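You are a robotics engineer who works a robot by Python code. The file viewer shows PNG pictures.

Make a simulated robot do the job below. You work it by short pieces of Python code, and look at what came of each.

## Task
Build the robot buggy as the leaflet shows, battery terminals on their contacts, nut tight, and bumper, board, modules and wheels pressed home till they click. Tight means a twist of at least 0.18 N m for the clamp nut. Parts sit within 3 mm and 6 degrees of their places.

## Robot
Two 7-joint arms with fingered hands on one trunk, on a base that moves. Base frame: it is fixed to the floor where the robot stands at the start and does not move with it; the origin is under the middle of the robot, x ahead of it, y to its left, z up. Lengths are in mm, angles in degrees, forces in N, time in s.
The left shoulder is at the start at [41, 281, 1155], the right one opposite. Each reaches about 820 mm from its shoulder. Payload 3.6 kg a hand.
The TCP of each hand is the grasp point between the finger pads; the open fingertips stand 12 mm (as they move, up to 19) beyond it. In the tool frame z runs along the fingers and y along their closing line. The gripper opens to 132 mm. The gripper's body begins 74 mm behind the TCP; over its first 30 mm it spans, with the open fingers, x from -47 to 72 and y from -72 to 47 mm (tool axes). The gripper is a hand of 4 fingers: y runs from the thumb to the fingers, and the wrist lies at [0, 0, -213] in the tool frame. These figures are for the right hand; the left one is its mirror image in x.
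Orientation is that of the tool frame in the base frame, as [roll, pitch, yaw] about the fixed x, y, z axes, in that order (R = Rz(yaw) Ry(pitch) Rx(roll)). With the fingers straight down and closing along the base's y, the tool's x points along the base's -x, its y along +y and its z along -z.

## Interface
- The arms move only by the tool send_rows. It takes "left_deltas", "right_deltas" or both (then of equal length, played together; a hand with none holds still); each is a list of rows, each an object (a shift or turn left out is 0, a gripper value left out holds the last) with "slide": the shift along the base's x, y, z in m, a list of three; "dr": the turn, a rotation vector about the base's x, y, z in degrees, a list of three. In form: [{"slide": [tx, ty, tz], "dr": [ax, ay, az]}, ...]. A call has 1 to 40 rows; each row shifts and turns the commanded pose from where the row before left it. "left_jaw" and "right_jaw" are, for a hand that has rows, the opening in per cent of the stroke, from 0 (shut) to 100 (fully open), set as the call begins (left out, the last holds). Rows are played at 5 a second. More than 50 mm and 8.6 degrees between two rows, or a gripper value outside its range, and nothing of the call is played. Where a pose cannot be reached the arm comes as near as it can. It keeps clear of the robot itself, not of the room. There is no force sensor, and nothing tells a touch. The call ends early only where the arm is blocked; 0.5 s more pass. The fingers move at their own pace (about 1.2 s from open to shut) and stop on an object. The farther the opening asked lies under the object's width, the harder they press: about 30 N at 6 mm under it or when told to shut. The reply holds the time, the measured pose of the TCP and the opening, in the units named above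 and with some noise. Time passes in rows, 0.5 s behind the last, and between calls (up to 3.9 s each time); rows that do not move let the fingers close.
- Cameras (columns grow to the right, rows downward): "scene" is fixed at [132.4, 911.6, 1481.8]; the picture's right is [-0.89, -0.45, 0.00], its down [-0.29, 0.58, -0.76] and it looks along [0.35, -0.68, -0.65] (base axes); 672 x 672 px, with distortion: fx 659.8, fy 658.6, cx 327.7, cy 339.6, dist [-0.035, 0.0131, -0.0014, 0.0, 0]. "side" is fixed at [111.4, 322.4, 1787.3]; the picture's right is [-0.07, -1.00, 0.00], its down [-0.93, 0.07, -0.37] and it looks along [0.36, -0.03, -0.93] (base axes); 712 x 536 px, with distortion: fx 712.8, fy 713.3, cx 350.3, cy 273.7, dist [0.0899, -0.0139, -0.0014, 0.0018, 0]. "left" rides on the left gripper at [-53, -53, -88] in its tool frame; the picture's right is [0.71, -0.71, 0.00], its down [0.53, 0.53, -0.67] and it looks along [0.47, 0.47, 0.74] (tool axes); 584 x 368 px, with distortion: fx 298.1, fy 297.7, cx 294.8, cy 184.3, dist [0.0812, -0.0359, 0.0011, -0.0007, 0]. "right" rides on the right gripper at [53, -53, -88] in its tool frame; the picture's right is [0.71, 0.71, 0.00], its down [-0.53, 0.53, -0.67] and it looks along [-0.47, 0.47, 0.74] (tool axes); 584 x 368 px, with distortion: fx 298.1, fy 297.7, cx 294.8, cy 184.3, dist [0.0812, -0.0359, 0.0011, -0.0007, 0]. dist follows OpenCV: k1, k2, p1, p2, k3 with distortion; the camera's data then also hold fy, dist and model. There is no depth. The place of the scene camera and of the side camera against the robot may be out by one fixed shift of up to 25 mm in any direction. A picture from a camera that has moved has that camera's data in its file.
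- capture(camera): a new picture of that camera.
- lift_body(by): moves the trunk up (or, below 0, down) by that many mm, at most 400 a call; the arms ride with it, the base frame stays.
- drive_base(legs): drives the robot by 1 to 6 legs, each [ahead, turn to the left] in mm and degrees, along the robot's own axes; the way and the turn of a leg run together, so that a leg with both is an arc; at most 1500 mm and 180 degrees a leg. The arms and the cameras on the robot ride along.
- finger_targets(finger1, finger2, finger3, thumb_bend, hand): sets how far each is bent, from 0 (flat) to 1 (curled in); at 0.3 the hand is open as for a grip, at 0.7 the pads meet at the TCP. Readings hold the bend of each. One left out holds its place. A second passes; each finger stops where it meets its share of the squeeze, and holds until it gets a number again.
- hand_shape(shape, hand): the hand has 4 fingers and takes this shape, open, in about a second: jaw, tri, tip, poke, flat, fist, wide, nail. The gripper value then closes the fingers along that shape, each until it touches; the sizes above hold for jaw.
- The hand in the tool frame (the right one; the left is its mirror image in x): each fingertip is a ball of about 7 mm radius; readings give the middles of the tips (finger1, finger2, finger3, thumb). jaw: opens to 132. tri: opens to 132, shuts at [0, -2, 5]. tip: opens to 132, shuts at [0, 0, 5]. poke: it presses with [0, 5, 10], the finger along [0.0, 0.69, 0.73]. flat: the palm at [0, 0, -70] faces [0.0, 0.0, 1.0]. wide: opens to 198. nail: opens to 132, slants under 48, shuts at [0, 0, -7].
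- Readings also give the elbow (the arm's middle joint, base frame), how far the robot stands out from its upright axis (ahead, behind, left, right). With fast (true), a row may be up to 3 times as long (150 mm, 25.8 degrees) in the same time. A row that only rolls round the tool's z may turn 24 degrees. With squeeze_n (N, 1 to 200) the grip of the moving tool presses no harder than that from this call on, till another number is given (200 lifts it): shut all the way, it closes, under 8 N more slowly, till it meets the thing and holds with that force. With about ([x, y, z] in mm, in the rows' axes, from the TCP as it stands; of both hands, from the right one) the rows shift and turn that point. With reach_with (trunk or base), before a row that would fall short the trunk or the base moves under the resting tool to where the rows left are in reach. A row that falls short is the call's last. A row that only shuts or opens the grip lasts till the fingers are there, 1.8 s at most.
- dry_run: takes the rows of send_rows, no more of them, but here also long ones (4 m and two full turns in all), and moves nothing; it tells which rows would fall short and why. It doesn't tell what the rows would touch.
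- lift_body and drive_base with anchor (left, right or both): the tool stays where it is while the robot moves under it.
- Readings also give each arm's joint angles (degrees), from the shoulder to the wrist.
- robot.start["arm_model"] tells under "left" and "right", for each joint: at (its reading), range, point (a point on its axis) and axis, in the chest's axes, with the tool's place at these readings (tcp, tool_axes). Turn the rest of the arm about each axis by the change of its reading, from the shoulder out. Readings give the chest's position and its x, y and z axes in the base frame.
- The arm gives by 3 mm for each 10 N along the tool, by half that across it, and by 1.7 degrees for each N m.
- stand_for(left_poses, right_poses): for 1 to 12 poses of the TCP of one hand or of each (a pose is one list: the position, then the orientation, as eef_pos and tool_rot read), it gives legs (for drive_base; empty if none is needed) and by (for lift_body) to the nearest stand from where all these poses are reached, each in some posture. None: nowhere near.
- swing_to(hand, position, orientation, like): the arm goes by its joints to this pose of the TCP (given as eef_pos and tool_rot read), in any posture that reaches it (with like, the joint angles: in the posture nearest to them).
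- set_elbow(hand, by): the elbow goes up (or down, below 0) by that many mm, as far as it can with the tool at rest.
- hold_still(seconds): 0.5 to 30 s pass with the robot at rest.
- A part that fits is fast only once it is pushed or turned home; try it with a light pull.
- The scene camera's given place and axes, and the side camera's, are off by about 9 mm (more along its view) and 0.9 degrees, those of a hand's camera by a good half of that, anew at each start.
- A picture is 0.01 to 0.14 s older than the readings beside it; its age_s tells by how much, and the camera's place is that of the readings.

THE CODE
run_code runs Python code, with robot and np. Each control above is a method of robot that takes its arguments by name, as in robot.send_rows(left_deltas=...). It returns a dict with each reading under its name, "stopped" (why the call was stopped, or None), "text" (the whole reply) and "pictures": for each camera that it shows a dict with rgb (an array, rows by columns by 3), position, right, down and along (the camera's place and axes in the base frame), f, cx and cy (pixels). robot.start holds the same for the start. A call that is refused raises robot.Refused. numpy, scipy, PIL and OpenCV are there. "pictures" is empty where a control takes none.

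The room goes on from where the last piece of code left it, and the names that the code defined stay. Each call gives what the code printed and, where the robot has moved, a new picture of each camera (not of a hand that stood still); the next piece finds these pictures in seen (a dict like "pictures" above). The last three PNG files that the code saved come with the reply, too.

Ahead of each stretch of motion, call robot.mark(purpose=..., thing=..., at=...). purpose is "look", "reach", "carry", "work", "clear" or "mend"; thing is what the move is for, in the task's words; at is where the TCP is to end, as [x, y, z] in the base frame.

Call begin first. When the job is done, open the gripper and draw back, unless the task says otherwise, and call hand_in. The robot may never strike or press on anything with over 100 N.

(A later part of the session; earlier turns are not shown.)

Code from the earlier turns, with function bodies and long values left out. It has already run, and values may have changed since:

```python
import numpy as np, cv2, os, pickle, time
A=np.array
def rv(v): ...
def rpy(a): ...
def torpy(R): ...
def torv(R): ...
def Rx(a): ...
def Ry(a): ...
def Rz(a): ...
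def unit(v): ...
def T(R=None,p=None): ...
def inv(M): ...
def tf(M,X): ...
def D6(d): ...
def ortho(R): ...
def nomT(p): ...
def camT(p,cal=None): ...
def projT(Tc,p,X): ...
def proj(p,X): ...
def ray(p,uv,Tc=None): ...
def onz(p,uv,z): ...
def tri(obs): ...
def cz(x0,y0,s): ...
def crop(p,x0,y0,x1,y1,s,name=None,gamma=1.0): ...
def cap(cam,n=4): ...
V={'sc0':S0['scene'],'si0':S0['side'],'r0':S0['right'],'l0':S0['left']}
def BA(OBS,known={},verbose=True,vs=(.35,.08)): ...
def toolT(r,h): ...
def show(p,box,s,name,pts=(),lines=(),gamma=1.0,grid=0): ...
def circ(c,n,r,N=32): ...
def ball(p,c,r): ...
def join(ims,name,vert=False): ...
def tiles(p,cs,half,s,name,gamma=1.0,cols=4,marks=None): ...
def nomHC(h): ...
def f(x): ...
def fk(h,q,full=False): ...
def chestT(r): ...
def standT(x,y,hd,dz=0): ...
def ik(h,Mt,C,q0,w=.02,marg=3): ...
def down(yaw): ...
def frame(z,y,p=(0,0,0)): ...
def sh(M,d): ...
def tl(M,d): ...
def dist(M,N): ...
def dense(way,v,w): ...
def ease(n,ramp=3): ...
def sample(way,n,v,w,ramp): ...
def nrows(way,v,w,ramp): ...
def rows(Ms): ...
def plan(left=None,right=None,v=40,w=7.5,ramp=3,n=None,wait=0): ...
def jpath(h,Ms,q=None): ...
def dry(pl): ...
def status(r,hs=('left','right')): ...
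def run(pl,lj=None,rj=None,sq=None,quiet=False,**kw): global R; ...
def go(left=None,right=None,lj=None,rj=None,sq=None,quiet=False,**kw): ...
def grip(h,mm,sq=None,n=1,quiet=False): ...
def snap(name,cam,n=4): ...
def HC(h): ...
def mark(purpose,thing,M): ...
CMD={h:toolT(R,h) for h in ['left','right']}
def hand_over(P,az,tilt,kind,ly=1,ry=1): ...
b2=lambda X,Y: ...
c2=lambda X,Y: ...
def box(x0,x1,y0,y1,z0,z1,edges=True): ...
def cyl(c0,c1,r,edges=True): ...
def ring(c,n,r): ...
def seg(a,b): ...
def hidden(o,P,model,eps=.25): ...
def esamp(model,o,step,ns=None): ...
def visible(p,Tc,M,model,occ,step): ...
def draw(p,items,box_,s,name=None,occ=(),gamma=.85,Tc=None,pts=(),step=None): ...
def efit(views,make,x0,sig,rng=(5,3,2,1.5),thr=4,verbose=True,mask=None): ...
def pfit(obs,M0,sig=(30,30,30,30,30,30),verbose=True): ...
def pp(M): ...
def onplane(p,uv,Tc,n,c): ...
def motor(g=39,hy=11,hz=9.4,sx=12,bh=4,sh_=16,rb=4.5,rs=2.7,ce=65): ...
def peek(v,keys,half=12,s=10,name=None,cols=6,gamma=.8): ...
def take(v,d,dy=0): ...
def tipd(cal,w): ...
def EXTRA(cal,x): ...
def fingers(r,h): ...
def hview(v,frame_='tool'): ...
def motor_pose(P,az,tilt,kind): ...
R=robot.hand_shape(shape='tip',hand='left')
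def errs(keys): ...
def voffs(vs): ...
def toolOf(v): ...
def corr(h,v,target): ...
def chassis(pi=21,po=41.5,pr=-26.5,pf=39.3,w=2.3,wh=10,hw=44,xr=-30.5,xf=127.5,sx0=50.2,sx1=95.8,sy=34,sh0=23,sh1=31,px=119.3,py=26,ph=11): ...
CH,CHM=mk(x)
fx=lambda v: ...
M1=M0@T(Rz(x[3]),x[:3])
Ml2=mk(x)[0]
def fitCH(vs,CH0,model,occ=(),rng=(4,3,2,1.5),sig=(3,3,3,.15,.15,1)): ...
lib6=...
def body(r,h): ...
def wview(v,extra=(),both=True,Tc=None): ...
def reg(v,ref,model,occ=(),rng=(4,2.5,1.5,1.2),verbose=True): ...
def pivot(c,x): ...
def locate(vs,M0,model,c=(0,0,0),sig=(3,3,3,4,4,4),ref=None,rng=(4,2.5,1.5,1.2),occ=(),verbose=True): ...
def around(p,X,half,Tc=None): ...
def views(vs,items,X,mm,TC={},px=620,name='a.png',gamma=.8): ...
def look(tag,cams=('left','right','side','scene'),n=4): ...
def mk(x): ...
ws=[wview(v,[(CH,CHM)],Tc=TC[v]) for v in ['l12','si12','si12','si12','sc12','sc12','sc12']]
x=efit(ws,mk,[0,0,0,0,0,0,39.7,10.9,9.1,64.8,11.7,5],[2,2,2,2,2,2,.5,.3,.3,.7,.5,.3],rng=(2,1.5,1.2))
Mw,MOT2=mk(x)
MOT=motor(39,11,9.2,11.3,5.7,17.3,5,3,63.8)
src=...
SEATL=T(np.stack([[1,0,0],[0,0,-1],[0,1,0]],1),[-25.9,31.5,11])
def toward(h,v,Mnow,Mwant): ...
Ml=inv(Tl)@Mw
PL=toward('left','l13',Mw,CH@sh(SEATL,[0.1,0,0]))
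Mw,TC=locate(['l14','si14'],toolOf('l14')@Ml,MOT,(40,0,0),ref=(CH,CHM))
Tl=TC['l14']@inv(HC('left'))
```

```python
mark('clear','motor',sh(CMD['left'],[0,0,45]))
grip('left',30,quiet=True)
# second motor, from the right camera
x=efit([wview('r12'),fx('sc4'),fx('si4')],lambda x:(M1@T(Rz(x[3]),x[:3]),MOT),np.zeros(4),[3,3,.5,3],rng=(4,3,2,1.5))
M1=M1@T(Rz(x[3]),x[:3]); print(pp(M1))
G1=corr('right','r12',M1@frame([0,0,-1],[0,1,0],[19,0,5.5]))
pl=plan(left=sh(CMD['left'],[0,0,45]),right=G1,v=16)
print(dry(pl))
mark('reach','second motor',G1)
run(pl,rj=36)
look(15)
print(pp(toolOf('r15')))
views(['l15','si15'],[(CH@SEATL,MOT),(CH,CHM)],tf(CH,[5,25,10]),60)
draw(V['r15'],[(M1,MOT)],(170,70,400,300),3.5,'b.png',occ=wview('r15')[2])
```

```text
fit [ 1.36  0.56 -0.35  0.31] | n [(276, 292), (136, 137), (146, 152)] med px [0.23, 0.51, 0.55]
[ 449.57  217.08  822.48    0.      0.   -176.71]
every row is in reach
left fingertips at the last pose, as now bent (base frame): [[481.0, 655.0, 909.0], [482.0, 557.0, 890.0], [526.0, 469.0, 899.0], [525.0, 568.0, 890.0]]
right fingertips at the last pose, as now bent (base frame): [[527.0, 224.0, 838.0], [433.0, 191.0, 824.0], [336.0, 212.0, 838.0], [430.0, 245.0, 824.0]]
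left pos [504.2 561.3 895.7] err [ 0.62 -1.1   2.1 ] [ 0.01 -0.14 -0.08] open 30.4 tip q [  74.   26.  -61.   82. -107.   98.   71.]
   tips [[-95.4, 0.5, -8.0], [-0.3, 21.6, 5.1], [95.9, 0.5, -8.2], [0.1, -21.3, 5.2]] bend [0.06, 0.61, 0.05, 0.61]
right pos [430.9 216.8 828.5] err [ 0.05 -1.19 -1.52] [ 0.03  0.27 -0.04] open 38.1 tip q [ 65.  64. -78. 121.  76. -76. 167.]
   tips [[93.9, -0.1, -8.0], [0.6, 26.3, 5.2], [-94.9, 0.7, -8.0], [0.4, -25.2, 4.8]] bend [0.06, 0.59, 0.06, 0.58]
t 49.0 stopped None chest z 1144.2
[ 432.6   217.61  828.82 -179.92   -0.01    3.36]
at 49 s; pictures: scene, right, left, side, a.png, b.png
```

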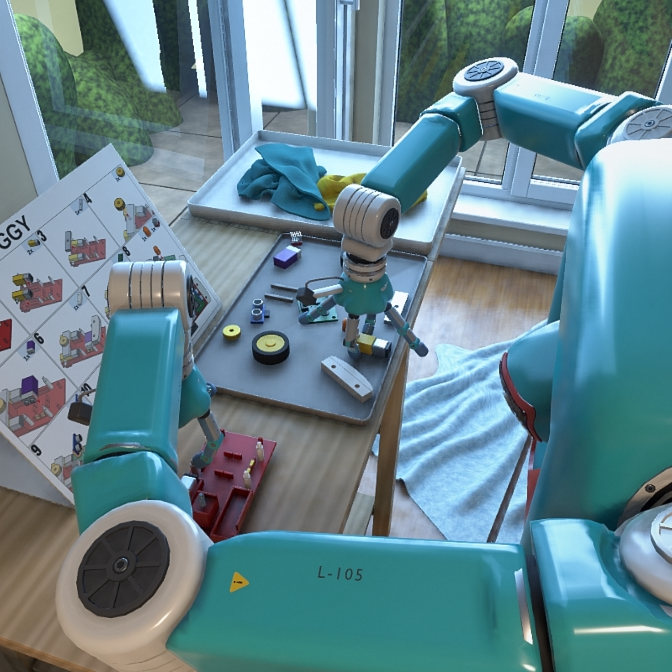

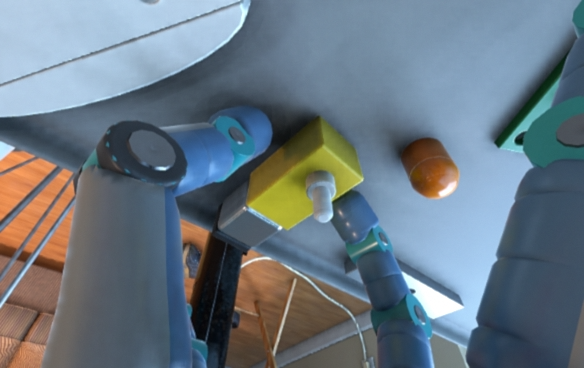

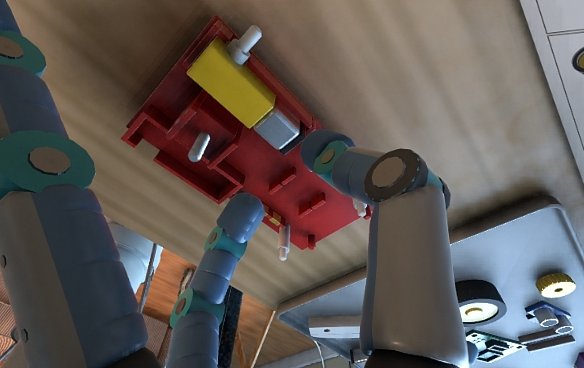

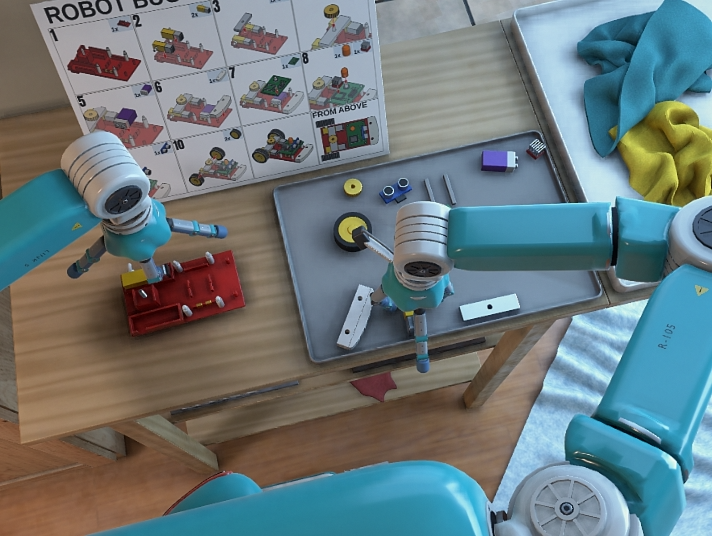

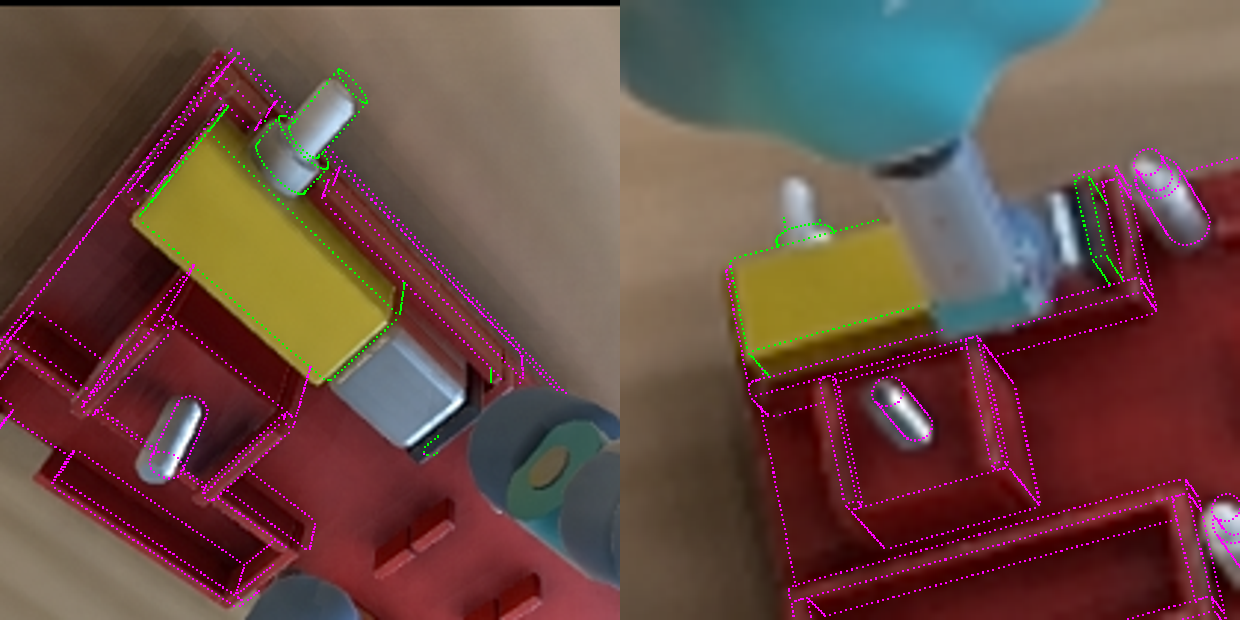

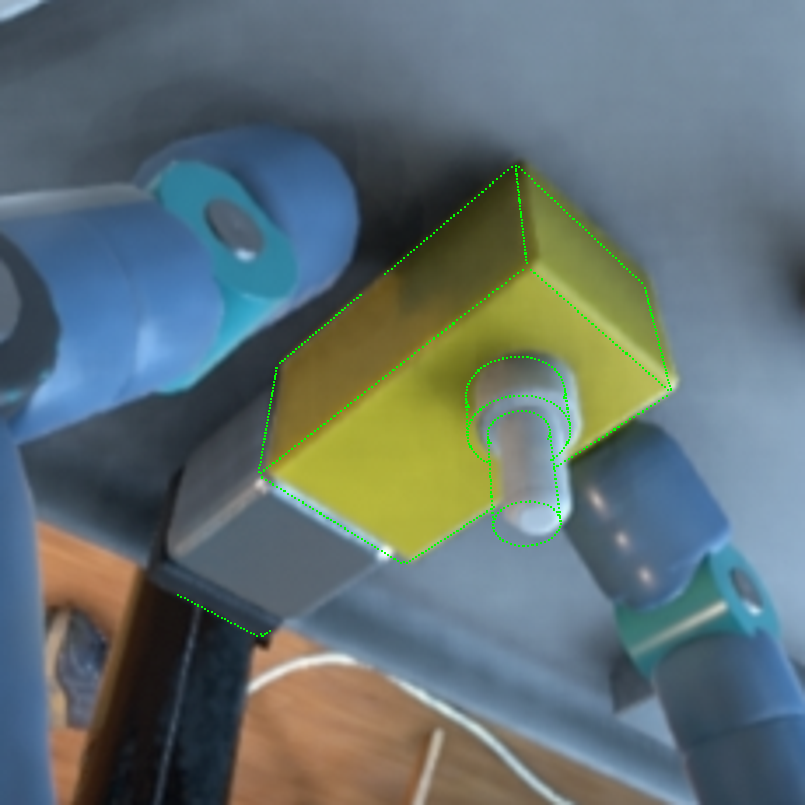

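```python
def fitCH(vs,CH0,model,occ=(),rng=(3,2,1.5,1.2),verbose=True):
    x=efit([wview(v,occ) for v in vs],lambda x:(CH0@T(Rz(x[2]),[x[0],x[1],0]),model),np.zeros(3),[3,3,2],rng=rng,verbose=verbose); return CH0@T(Rz(x[2]),[x[0],x[1],0])
CH=fitCH(['si15','sc15'],CH,CHM,[(CH@SEATL,MOT)]); print(pp(CH))
Mw,TC=locate(['l15','si15'],CH@SEATL,MOT,(32,0,0),ref=(CH,CHM),sig=(1.5,1.5,1.5,2,2,2)); print('motor in chassis',pp(inv(CH)@Mw))
def fing(h,f1=None,f2=None,f3=None,th=None,quiet=False):
    global R
    kw={k:v for k,v in zip(['finger1','finger2','finger3','thumb_bend'],[f1,f2,f3,th]) if v is not None}
    R=robot.finger_targets(hand=h,**kw)
    if R['stopped']: print('!!',R['stopped'])
    if not quiet: status(R,(h,))
fing('right',0,.72,0,.72)
look(16,('right',))
draw(V['r16'],[(M1,MOT)],(120,70,440,330),3.5,'b.png',occ=wview('r16')[2])
```

```text
fit [-1.17 -0.73 -0.49] | n [(857, 918), (323, 350)] med px [0.26, 0.27]
[464.03 582.17 825.49   0.     0.   -78.45]
fit [-0.77  0.02  1.07 -0.19 -0.21 -0.04] | n [(1403, 1557)] med px [0.35]
fit [-0.08  0.01 -0.26  0.    0.    0.  ] | n [(862, 922)] med px [0.26]
fit [ 0.19  0.76 -0.42 -1.23 -0.08  0.1 ] | n [(273, 285), (64, 67)] med px [0.24, 0.23]
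motor in chassis [-25.71  31.04  10.29 -91.23   0.1    0.08]
right pos [433.4 219.3 831.2] err [2.55 1.31 1.18] [ 0.03  0.17 -0.04] open 85.8 fingers q [ 65.  64. -78. 121.  76. -76. 167.]
   tips [[99.7, -0.2, -13.4], [0.3, 27.8, 10.4], [-100.7, 0.0, -14.1], [-0.4, -2.8, 4.7]] bend [0.0, 0.56, 0.0, 0.7]
t 50.3 stopped None chest z 1143.3
at 50 s; pictures: scene, right, side, b.png
```

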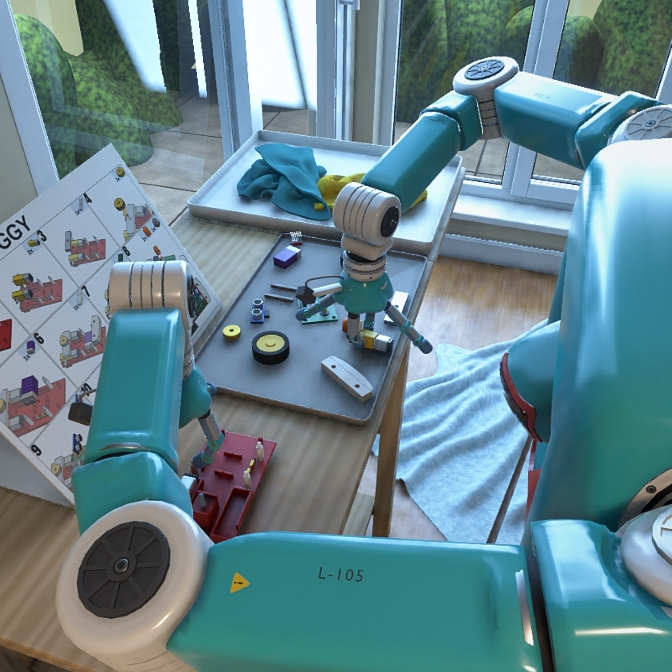

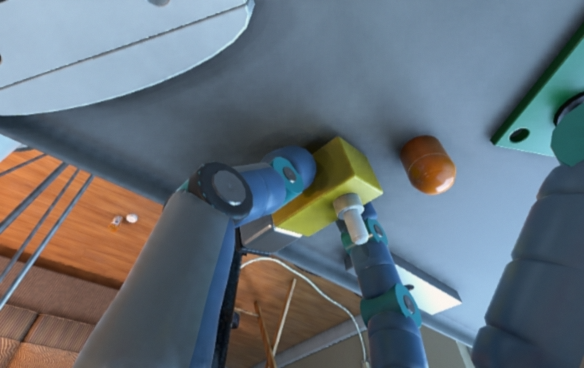

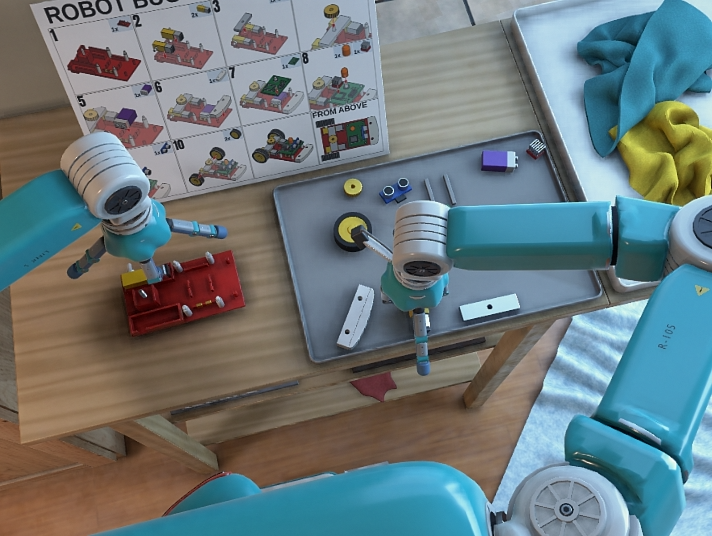

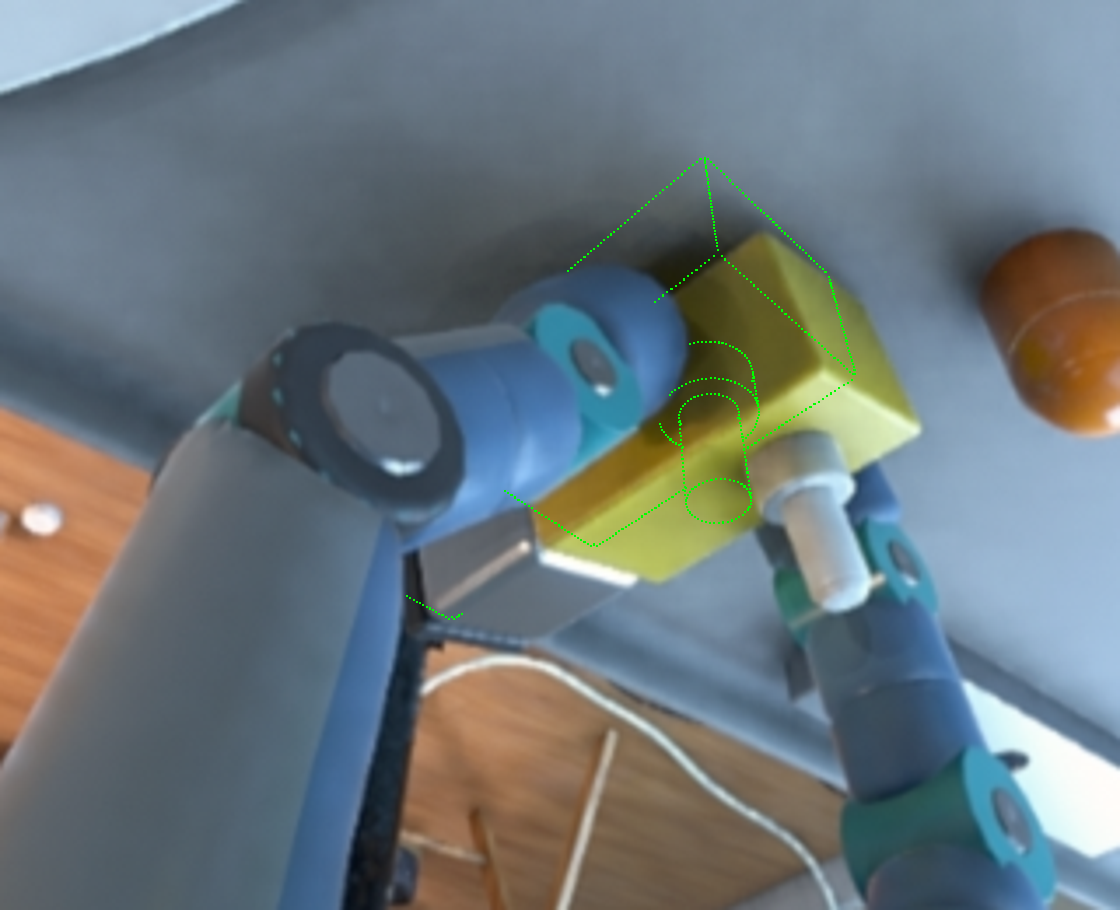

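```python
mark('carry','second motor',[440,400,950])
go(right=sh(CMD['right'],[0,0,14]),v=5,wait=2)
look(17,('right','scene','side'))
join([crop(V['r16'],220,110,420,290,4),crop(V['r17'],220,110,420,290,4)],'a.png')
```

```text
right pos [431.5 218.4 844.2] err [0.65 0.41 0.18] [0.04 0.07 0.06] open 86.9 fingers q [ 66.  65. -77. 123.  77. -77. 167.]
   tips [[100.7, 0.2, -14.4], [0.2, 24.9, 11.2], [-100.7, 0.0, -14.1], [-0.1, -0.6, 2.6]] bend [0.0, 0.56, 0.0, 0.73]
t 52.0 stopped None chest z 1143.3
at 52 s; pictures: scene, right, side, a.png
```

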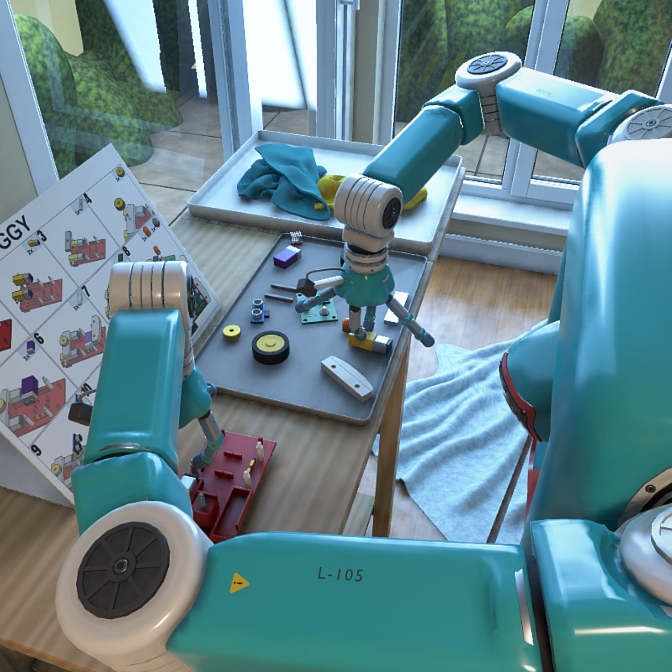

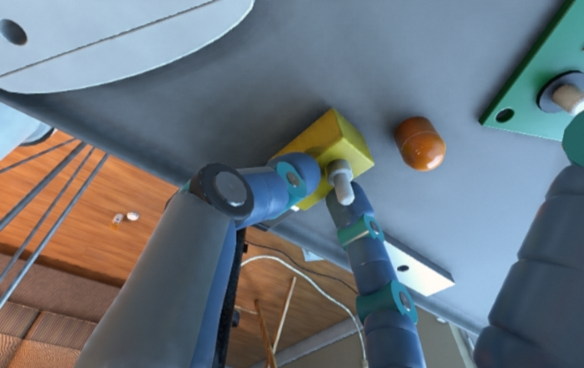

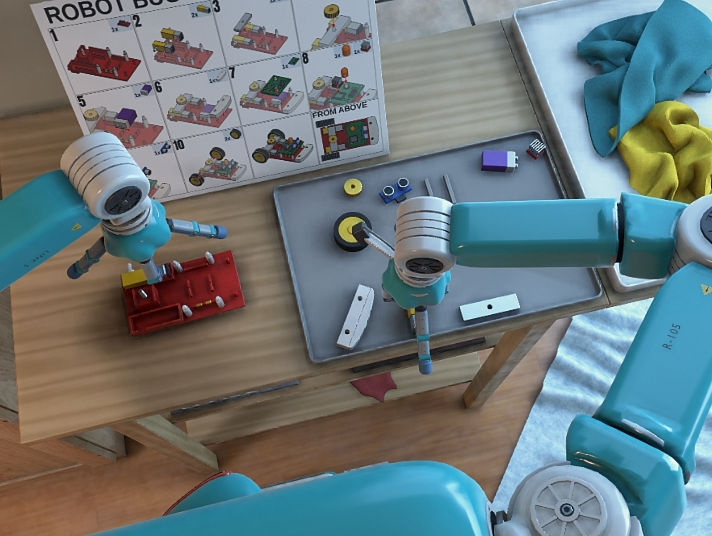

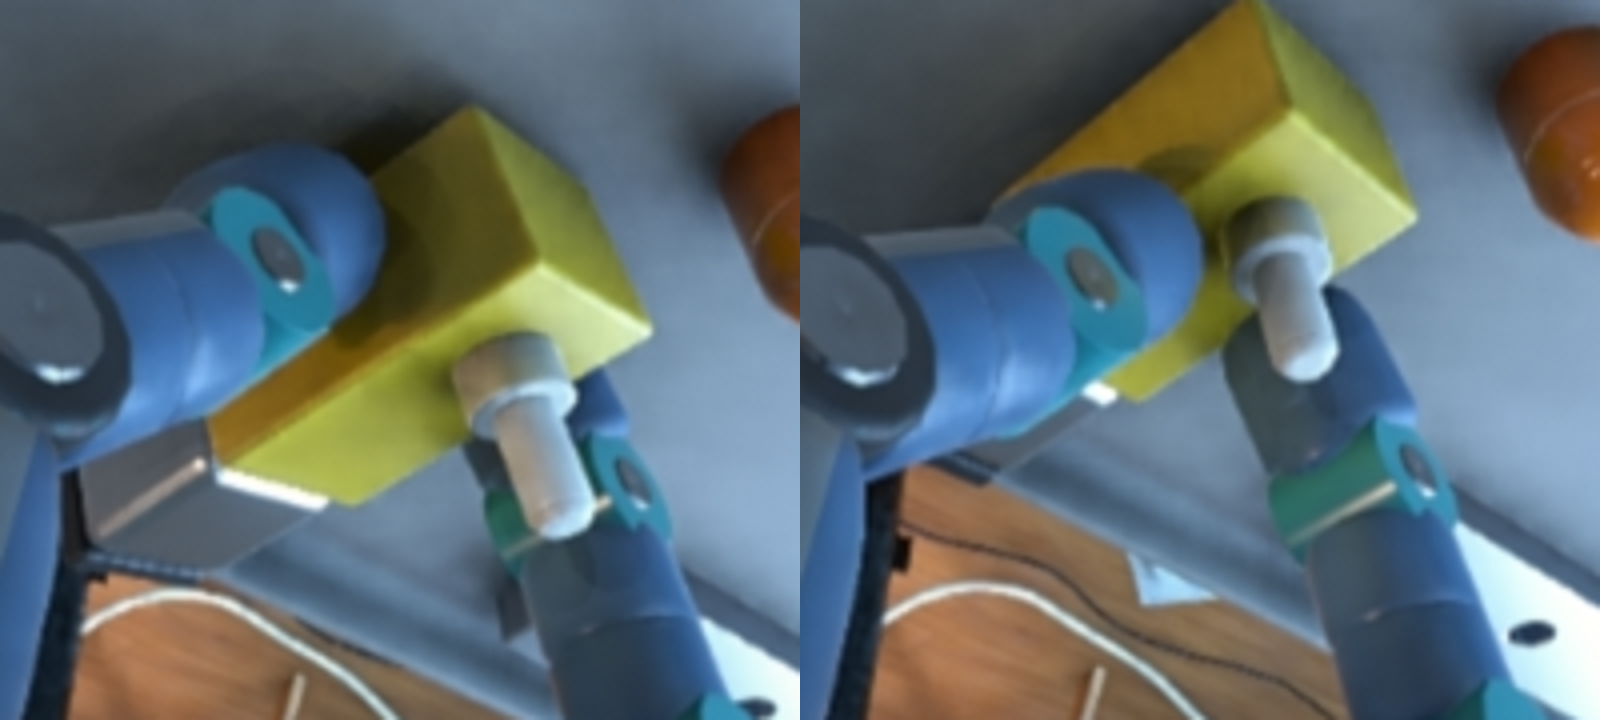

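```python
mark('mend','second motor',sh(G1,[0,-9,0]))
go(right=sh(CMD['right'],[0,-8,0]),rj=40,v=5,wait=3)
look(18,('right','scene','side'))
draw(V['r18'],[(sh(M1,[0,-9,0]),MOT)],(150,40,420,300),4,'a.png',occ=wview('r18')[2])
```

```text
right pos [430.4 210.5 842.8] err [-0.45  0.51 -1.22] [ 0.03  0.17 -0.04] open 41.1 tip q [ 65.  66. -78. 122.  77. -76. 166.]
   tips [[96.1, -0.3, -10.3], [0.8, 27.9, 4.8], [-94.8, 0.0, -8.3], [-0.8, -25.0, 4.6]] bend [0.05, 0.57, 0.06, 0.58]
t 53.5 stopped None chest z 1148.9
at 53 s; pictures: scene, right, side, a.png
```

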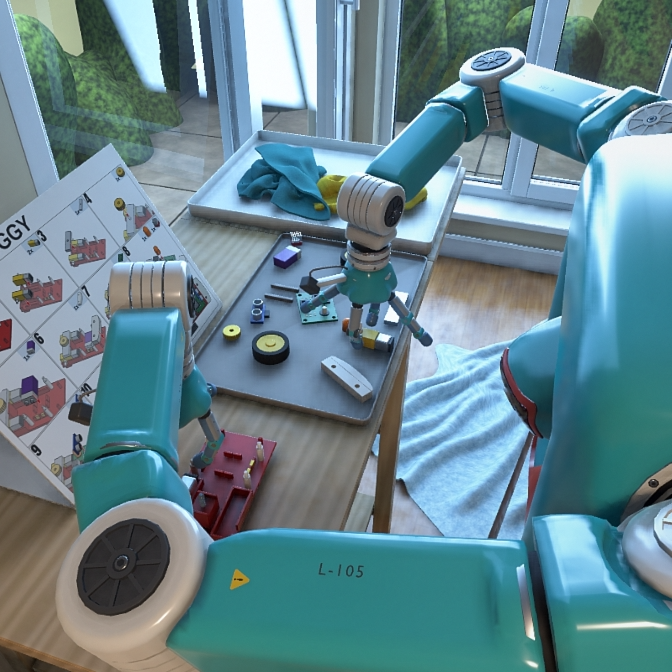

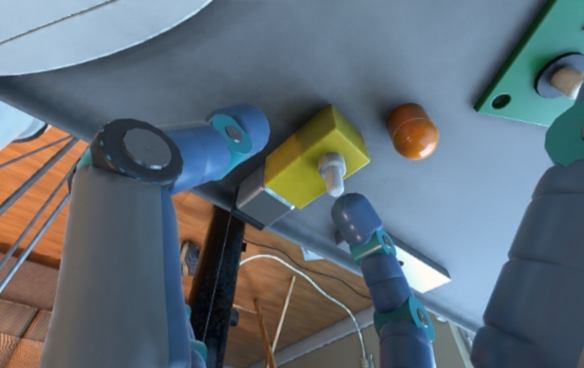

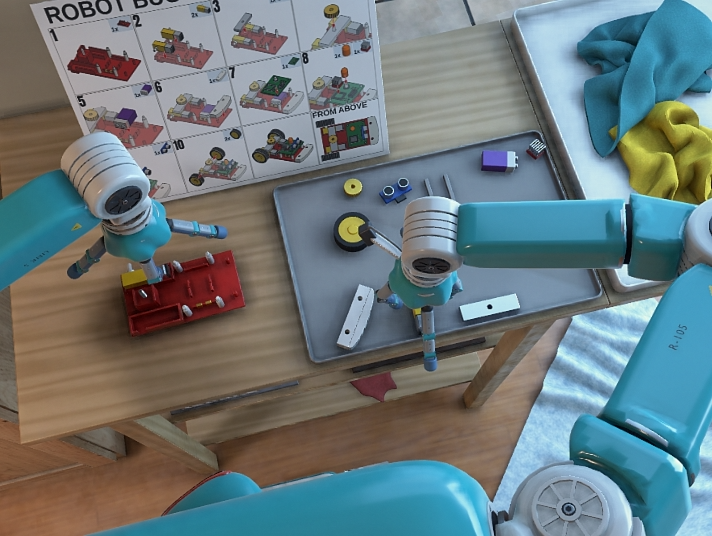

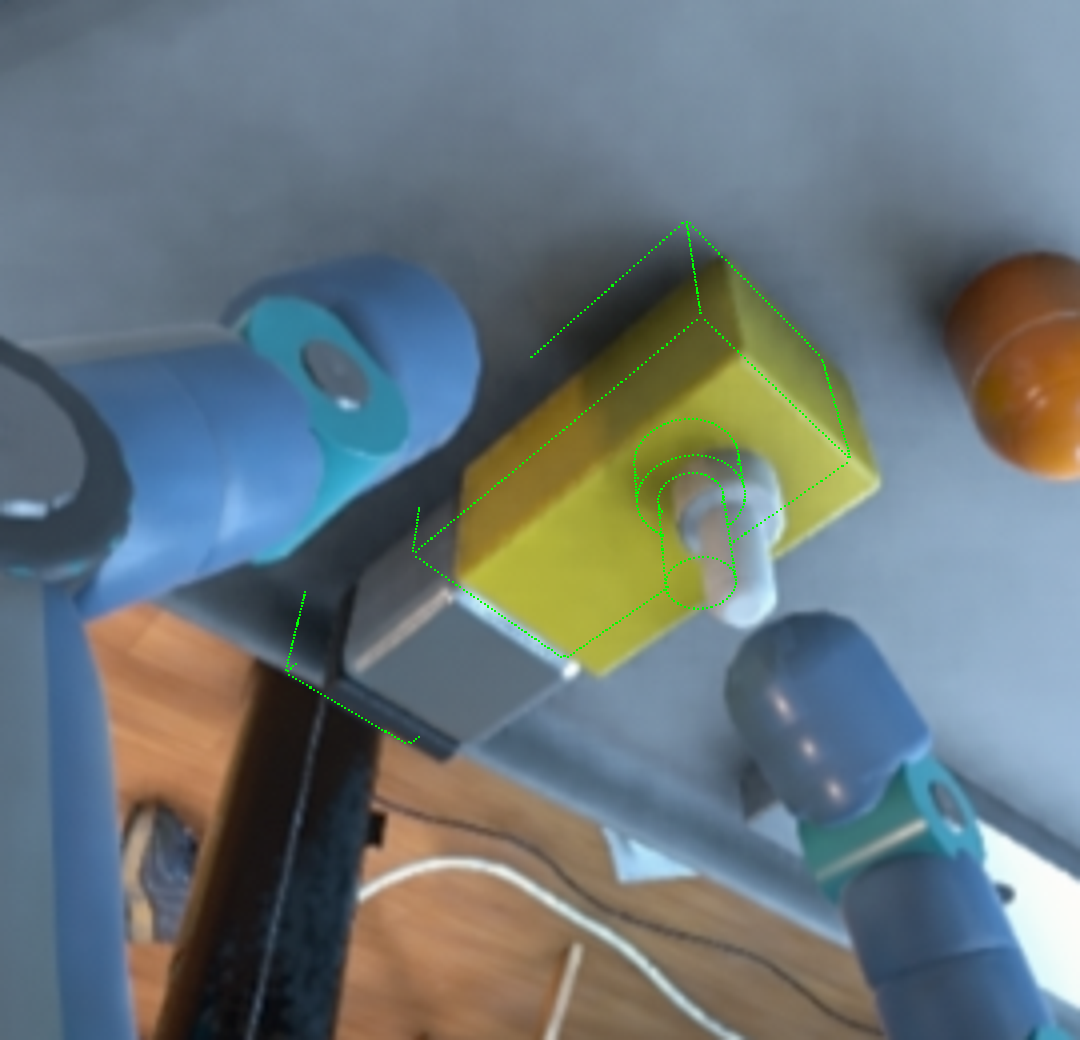

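```python
def flat(vs,M0,model,sig=(3,3,.4,3),rng=(4,3,2,1.5),occ=(),verbose=True):
    x=efit([wview(v,occ) for v in vs],lambda x:(T(None,[x[0],x[1],x[2]])@M0@T(Rz(x[3]) if M0[2,2]>0 else Rz(-x[3])),model),np.zeros(4),sig,rng=rng,verbose=verbose)
    return T(None,x[:3])@M0@T(Rz(x[3]) if M0[2,2]>0 else Rz(-x[3]))
a=cz(150,40,4); W=onz(V['r18'],[a(742,355),a(882,483),a(597,678),a(455,575)],M1[2,3]+9.2); print(W)
d=(W[2]+W[3]-W[0]-W[1]); M1=T(Rz(np.degrees(np.arctan2(d[1],d[0]))),[*(W[0]+W[1])[:2]/2,M1[2,3]])
M1=flat(['r18'],M1,MOT,sig=(1,1,.2,2),rng=(2,1.5)); print(pp(M1))
G1=corr('right','r18',M1@frame([0,0,-1],[0,1,0],[19,0,6]))
go(right=[sh(G1,[0,0,9]),G1],v=7,quiet=True)
grip('right',10,sq=18)
look(19,('right',))
mark('carry','second motor',[440,400,950])
go(right=sh(G1,[0,3,30]),v=12)
look(20,('right',))
join([crop(V['r19'],200,80,420,300,3.5),crop(V['r20'],200,80,420,300,3.5)],'a.png')
```

```text
[[449.3  213.52 831.68]
 [450.93 192.77 831.68]
 [411.97 190.14 831.68]
 [411.2  211.91 831.68]]
fit [ 0.19 -0.2  -0.06 -0.2 ] | n [(436, 465)] med px [0.3]
[ 450.3   202.94  822.42    0.      0.   -177.04]
right pos [432.4 202.6 828.5] err [-0.19 -0.53 -1.49] [0.15 0.11 0.04] open 19.8 tip q [ 63.  66. -78. 121.  75. -75. 165.]
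   tips [[87.9, 0.4, -2.1], [0.0, 15.3, 4.3], [-83.9, 0.2, 0.0], [-0.1, -13.9, 3.4]] bend [0.15, 0.66, 0.18, 0.64]
t 56.1 stopped None chest z 1148.9
right pos [434.2 206.7 858.4] err [ 1.61  0.57 -1.59] [0.15 0.01 0.04] open 19.8 tip q [ 66.  68. -76. 123.  79. -77. 165.]
   tips [[77.4, -0.2, 2.6], [0.0, 15.3, 4.3], [-78.1, -0.2, 2.1], [-0.1, -13.9, 3.4]] bend [0.25, 0.66, 0.25, 0.64]
t 57.4 stopped None chest z 1148.9
at 57 s; pictures: scene, right, side, a.png
```

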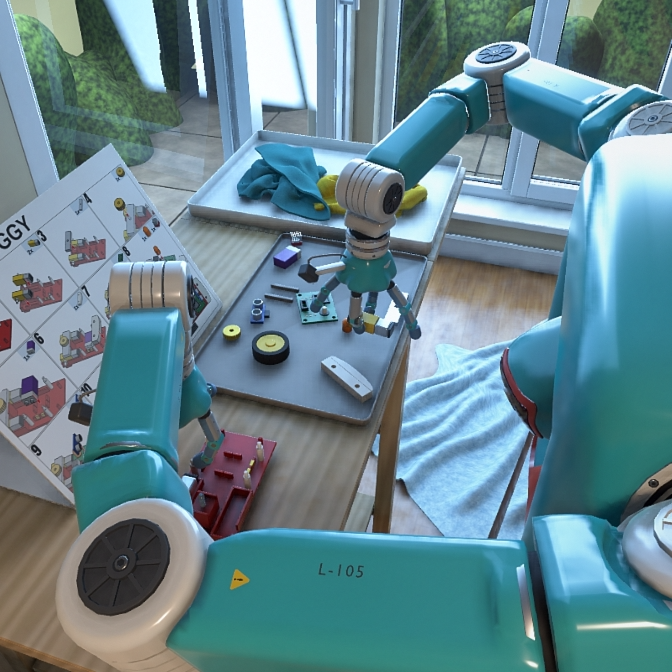

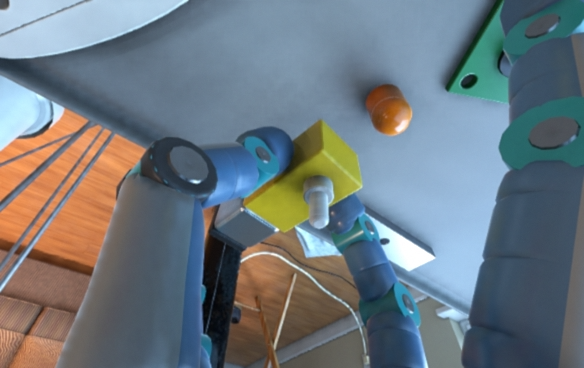

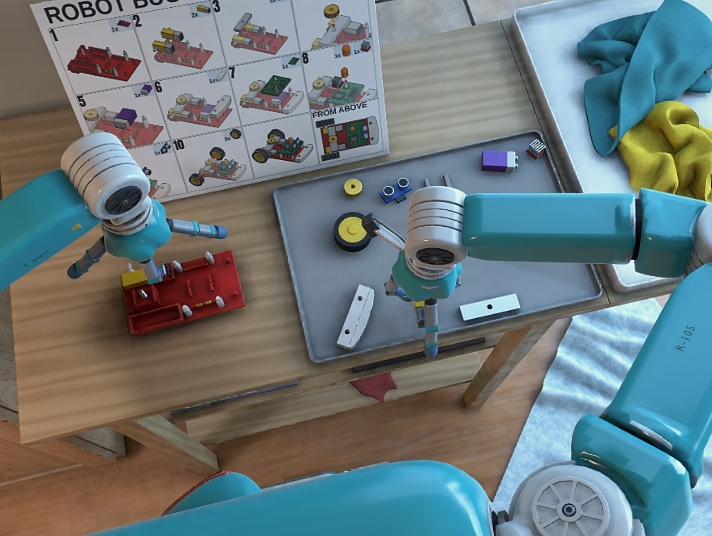

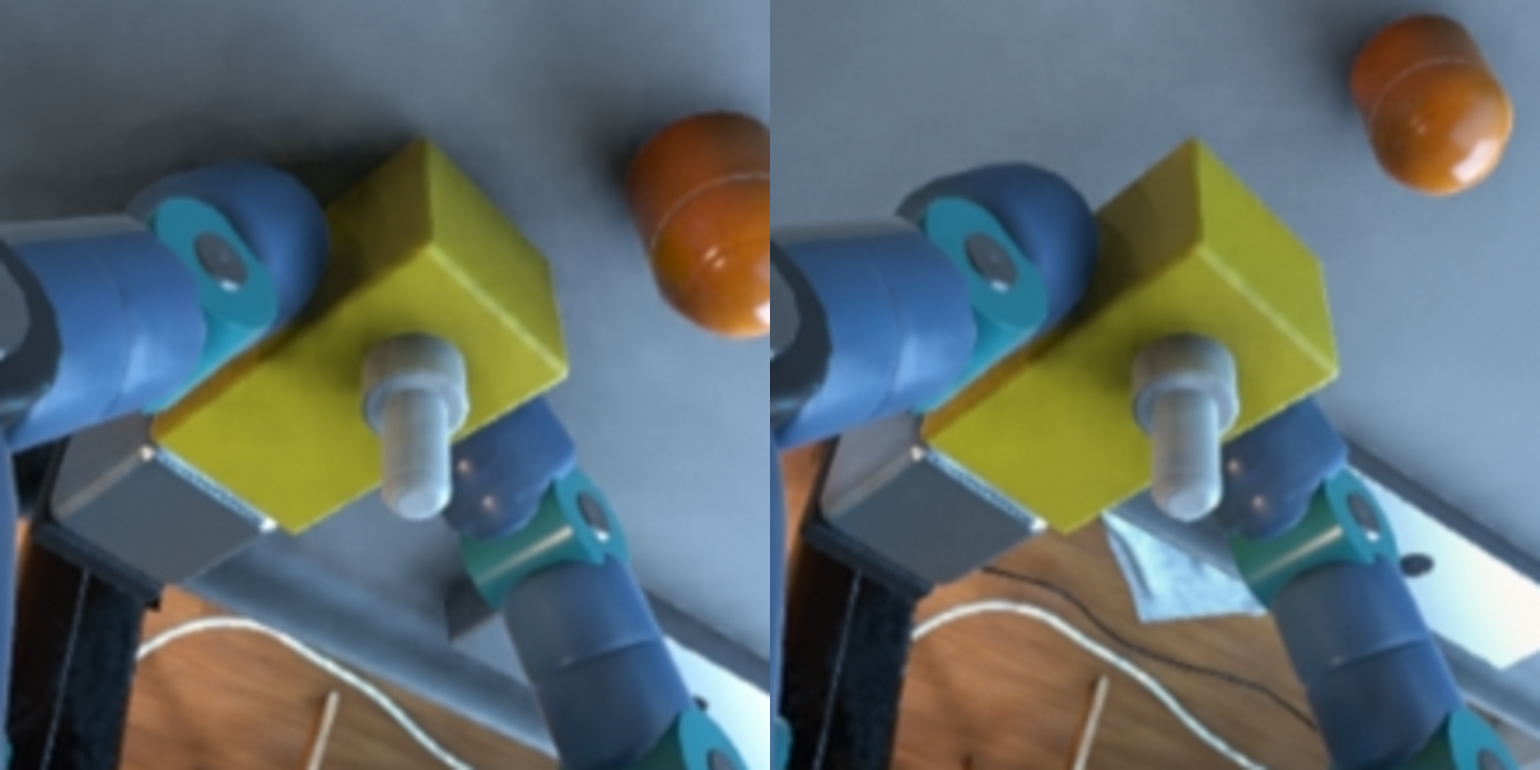

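```python
Mx=flat(['r19'],M1,MOT,sig=(2,2,.2,3),rng=(4,3,2,1.5)); Mh=inv(toolOf('r19'))@Mx; print(pp(Mh))
MW=motor_pose([445,400,945],-97,52,'R')
GL=frame([0,-1,0],[0,0,-1],[52,8,2])
HR=MW@inv(Mh); HL=MW@GL
pl=plan(right=[T(down(-150),[440,230,930]),T(Rz(-90)@Rx(0)@down(0),[440,290,950]),HR],left=[sh(CMD['left'],[-10,-10,60]),tl(HL,[0,0,-90]),tl(HL,[0,0,-42])],v=36,w=8)
print(len(pl['left']),dry(pl)); print(jpath('left',pl['left'])[::5].round(0)); print(jpath('right',pl['right'])[::5].round(0))
def hand_pts(M,r,h):
    out=[]
    for m in fingers(r,h)+body(r,h)[1]:
        for t in np.linspace(0,1,5): out.append(np.r_[tf(M,m[1]+t*(m[2]-m[1])),m[3]])
    return A(out)
def gap(pl):
    n=len(next(iter(pl.values()))); g=[];low=[]
    for i in range(n):
        P={h:hand_pts(pl[h][i] if h in pl else CMD[h],R,h) for h in ('left','right')}
        d=np.linalg.norm(P['left'][:,None,:3]-P['right'][None,:,:3],axis=2)-P['left'][:,None,3]-P['right'][None,:,3]
        g.append(d.min()); low.append([(P[h][:,2]-P[h][:,3]).min() for h in ('left','right')])
    print('hand gap',A(g).round(0)); print('lowest L',A(low)[:,0].round(0)); print('lowest R',A(low)[:,1].round(0))
gap(pl)
```

```text
fit [ 0.15 -2.    0.07 -2.55] | n [(366, 411)] med px [0.46]
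[  16.77    2.79    5.58 -179.84    0.11 -177.57]
27 every row is in reach
left fingertips at the last pose, as now bent (base frame): [[563.0, 420.0, 993.0], [470.0, 441.0, 969.0], [374.0, 444.0, 994.0], [466.0, 406.0, 996.0]]
right fingertips at the last pose, as now bent (base frame): [[353.0, 406.0, 941.0], [430.0, 409.0, 954.0], [507.0, 391.0, 946.0], [429.0, 391.0, 932.0]]
[[  74.   26.  -62.   81. -107.   98.   71.    0.]
 [  78.   28.  -58.   87. -103.  101.   69.    0.]
 [  76.   31.  -55.   96. -103.   93.   45.    0.]
 [  73.   33.  -50.   98.  -99.   85.   16.    0.]
 [  71.   31.  -46.   94.  -90.   82.  -16.    0.]
 [  69.   24.  -47.   88.  -88.   80.  -36.    0.]]
[[ 66.  67. -76. 123.  79. -77. 166.   0.]
 [ 75.  66. -72. 123.  89. -84. 138.   0.]
 [ 79.  60. -72. 120.  90. -86. 103.   0.]
 [ 78.  59. -70. 126.  81. -79.  76.   0.]
 [ 70.  63. -70. 133.  66. -56.  48.   0.]
 [ 66.  64. -75. 128.  72. -30.   6.   0.]]
hand gap [177. 172. 162. 145. 131. 118. 106.  95.  86.  80.  77.  67.  59.  54.  51.  49.  50.  52.  56.  60.  64.  58.  50.  39.  23.  18.  18.]
lowest L [873. 879. 894. 918. 934. 937. 941. 944. 947. 950. 953. 956. 959. 962. 965. 968. 972. 975. 978. 981. 984. 988. 991. 990. 973. 961. 956.]
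lowest R [841. 845. 857. 875. 895. 908. 914. 917. 919. 922. 925. 927. 929. 929. 925. 922. 920. 919. 918. 918. 919. 921. 924. 925. 922. 921. 920.]
at 57 s; pictures: scene, side
```

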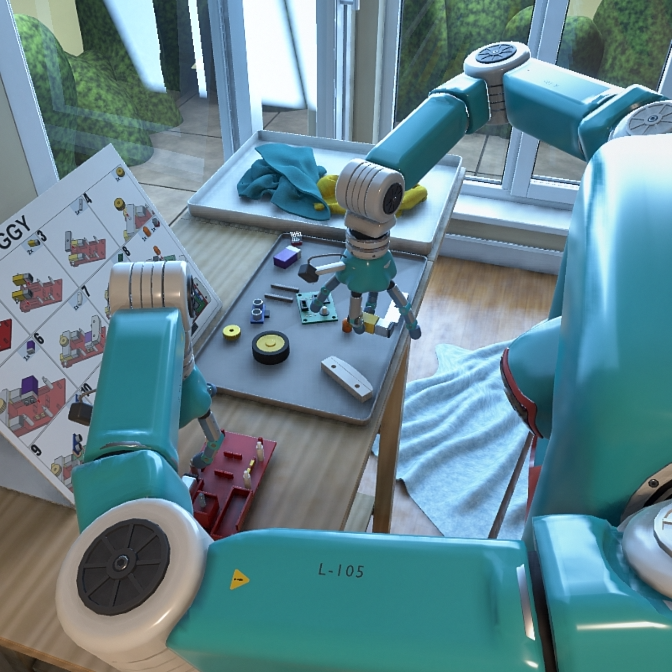

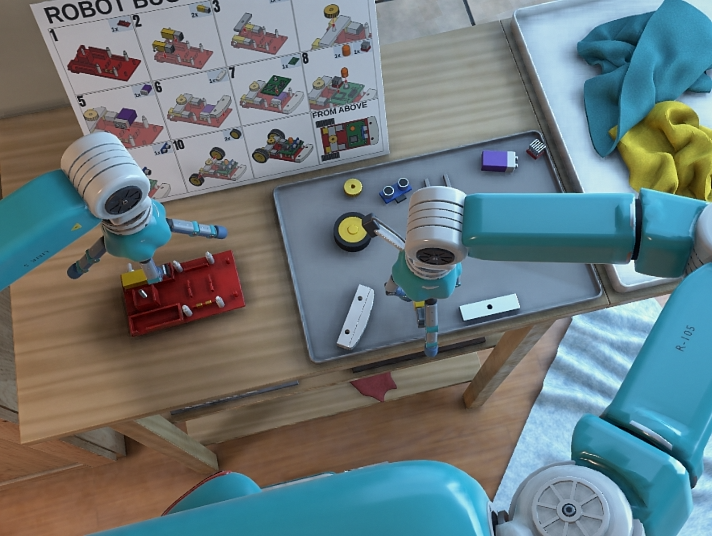

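```python
mark('carry','second motor, handed to the left hand to stand it on its side',HR)
run(pl,lj=44)
look(21)
Mw,TC=locate(['l21','r21'],toolOf('r21')@Mh,MOT,(20,0,0),rng=(5,3,2,1.5))
print('in right',pp(inv(toolOf('r21'))@Mw),'left in motor',pp(inv(Mw)@toolOf('l21')))
views(['l21','r21','si21'],[(Mw,MOT)],tf(Mw,[32,0,0]),48)
```

```text
left pos [468.6 426.7 986.8] err [0.19 0.15 1.17] [ 0.1  -0.01  0.2 ] open 43.8 tip q [ 72.  26. -52.  88. -85.  75. -36.]
   tips [[-95.4, 0.5, -8.0], [-0.3, 28.6, 4.5], [95.9, 0.5, -8.2], [0.1, -27.9, 5.8]] bend [0.06, 0.57, 0.05, 0.57]
right pos [430.6 396.9 945.2] err [ 1.29  0.67 -1.59] [ 0.07 -0.07 -0.29] open 19.6 tip q [ 66.  64. -75. 127.  73. -28.   3.]
   tips [[75.5, -0.5, 4.0], [0.7, 16.1, 5.0], [-75.0, 0.0, 3.8], [-0.1, -13.9, 3.4]] bend [0.27, 0.65, 0.27, 0.64]
t 63.0 stopped None chest z 1147.4
fit [-0.73  0.2   0.48 -1.35  1.5   0.45] | n [(64, 113), (417, 428)] med px [0.43, 0.36]
in right [  17.49    2.87    4.58  178.81   -1.39 -178.01] left in motor [ 51.24  52.92   4.39 -91.43   1.05 179.98]
at 63 s; pictures: scene, right, left, side, a.png
```

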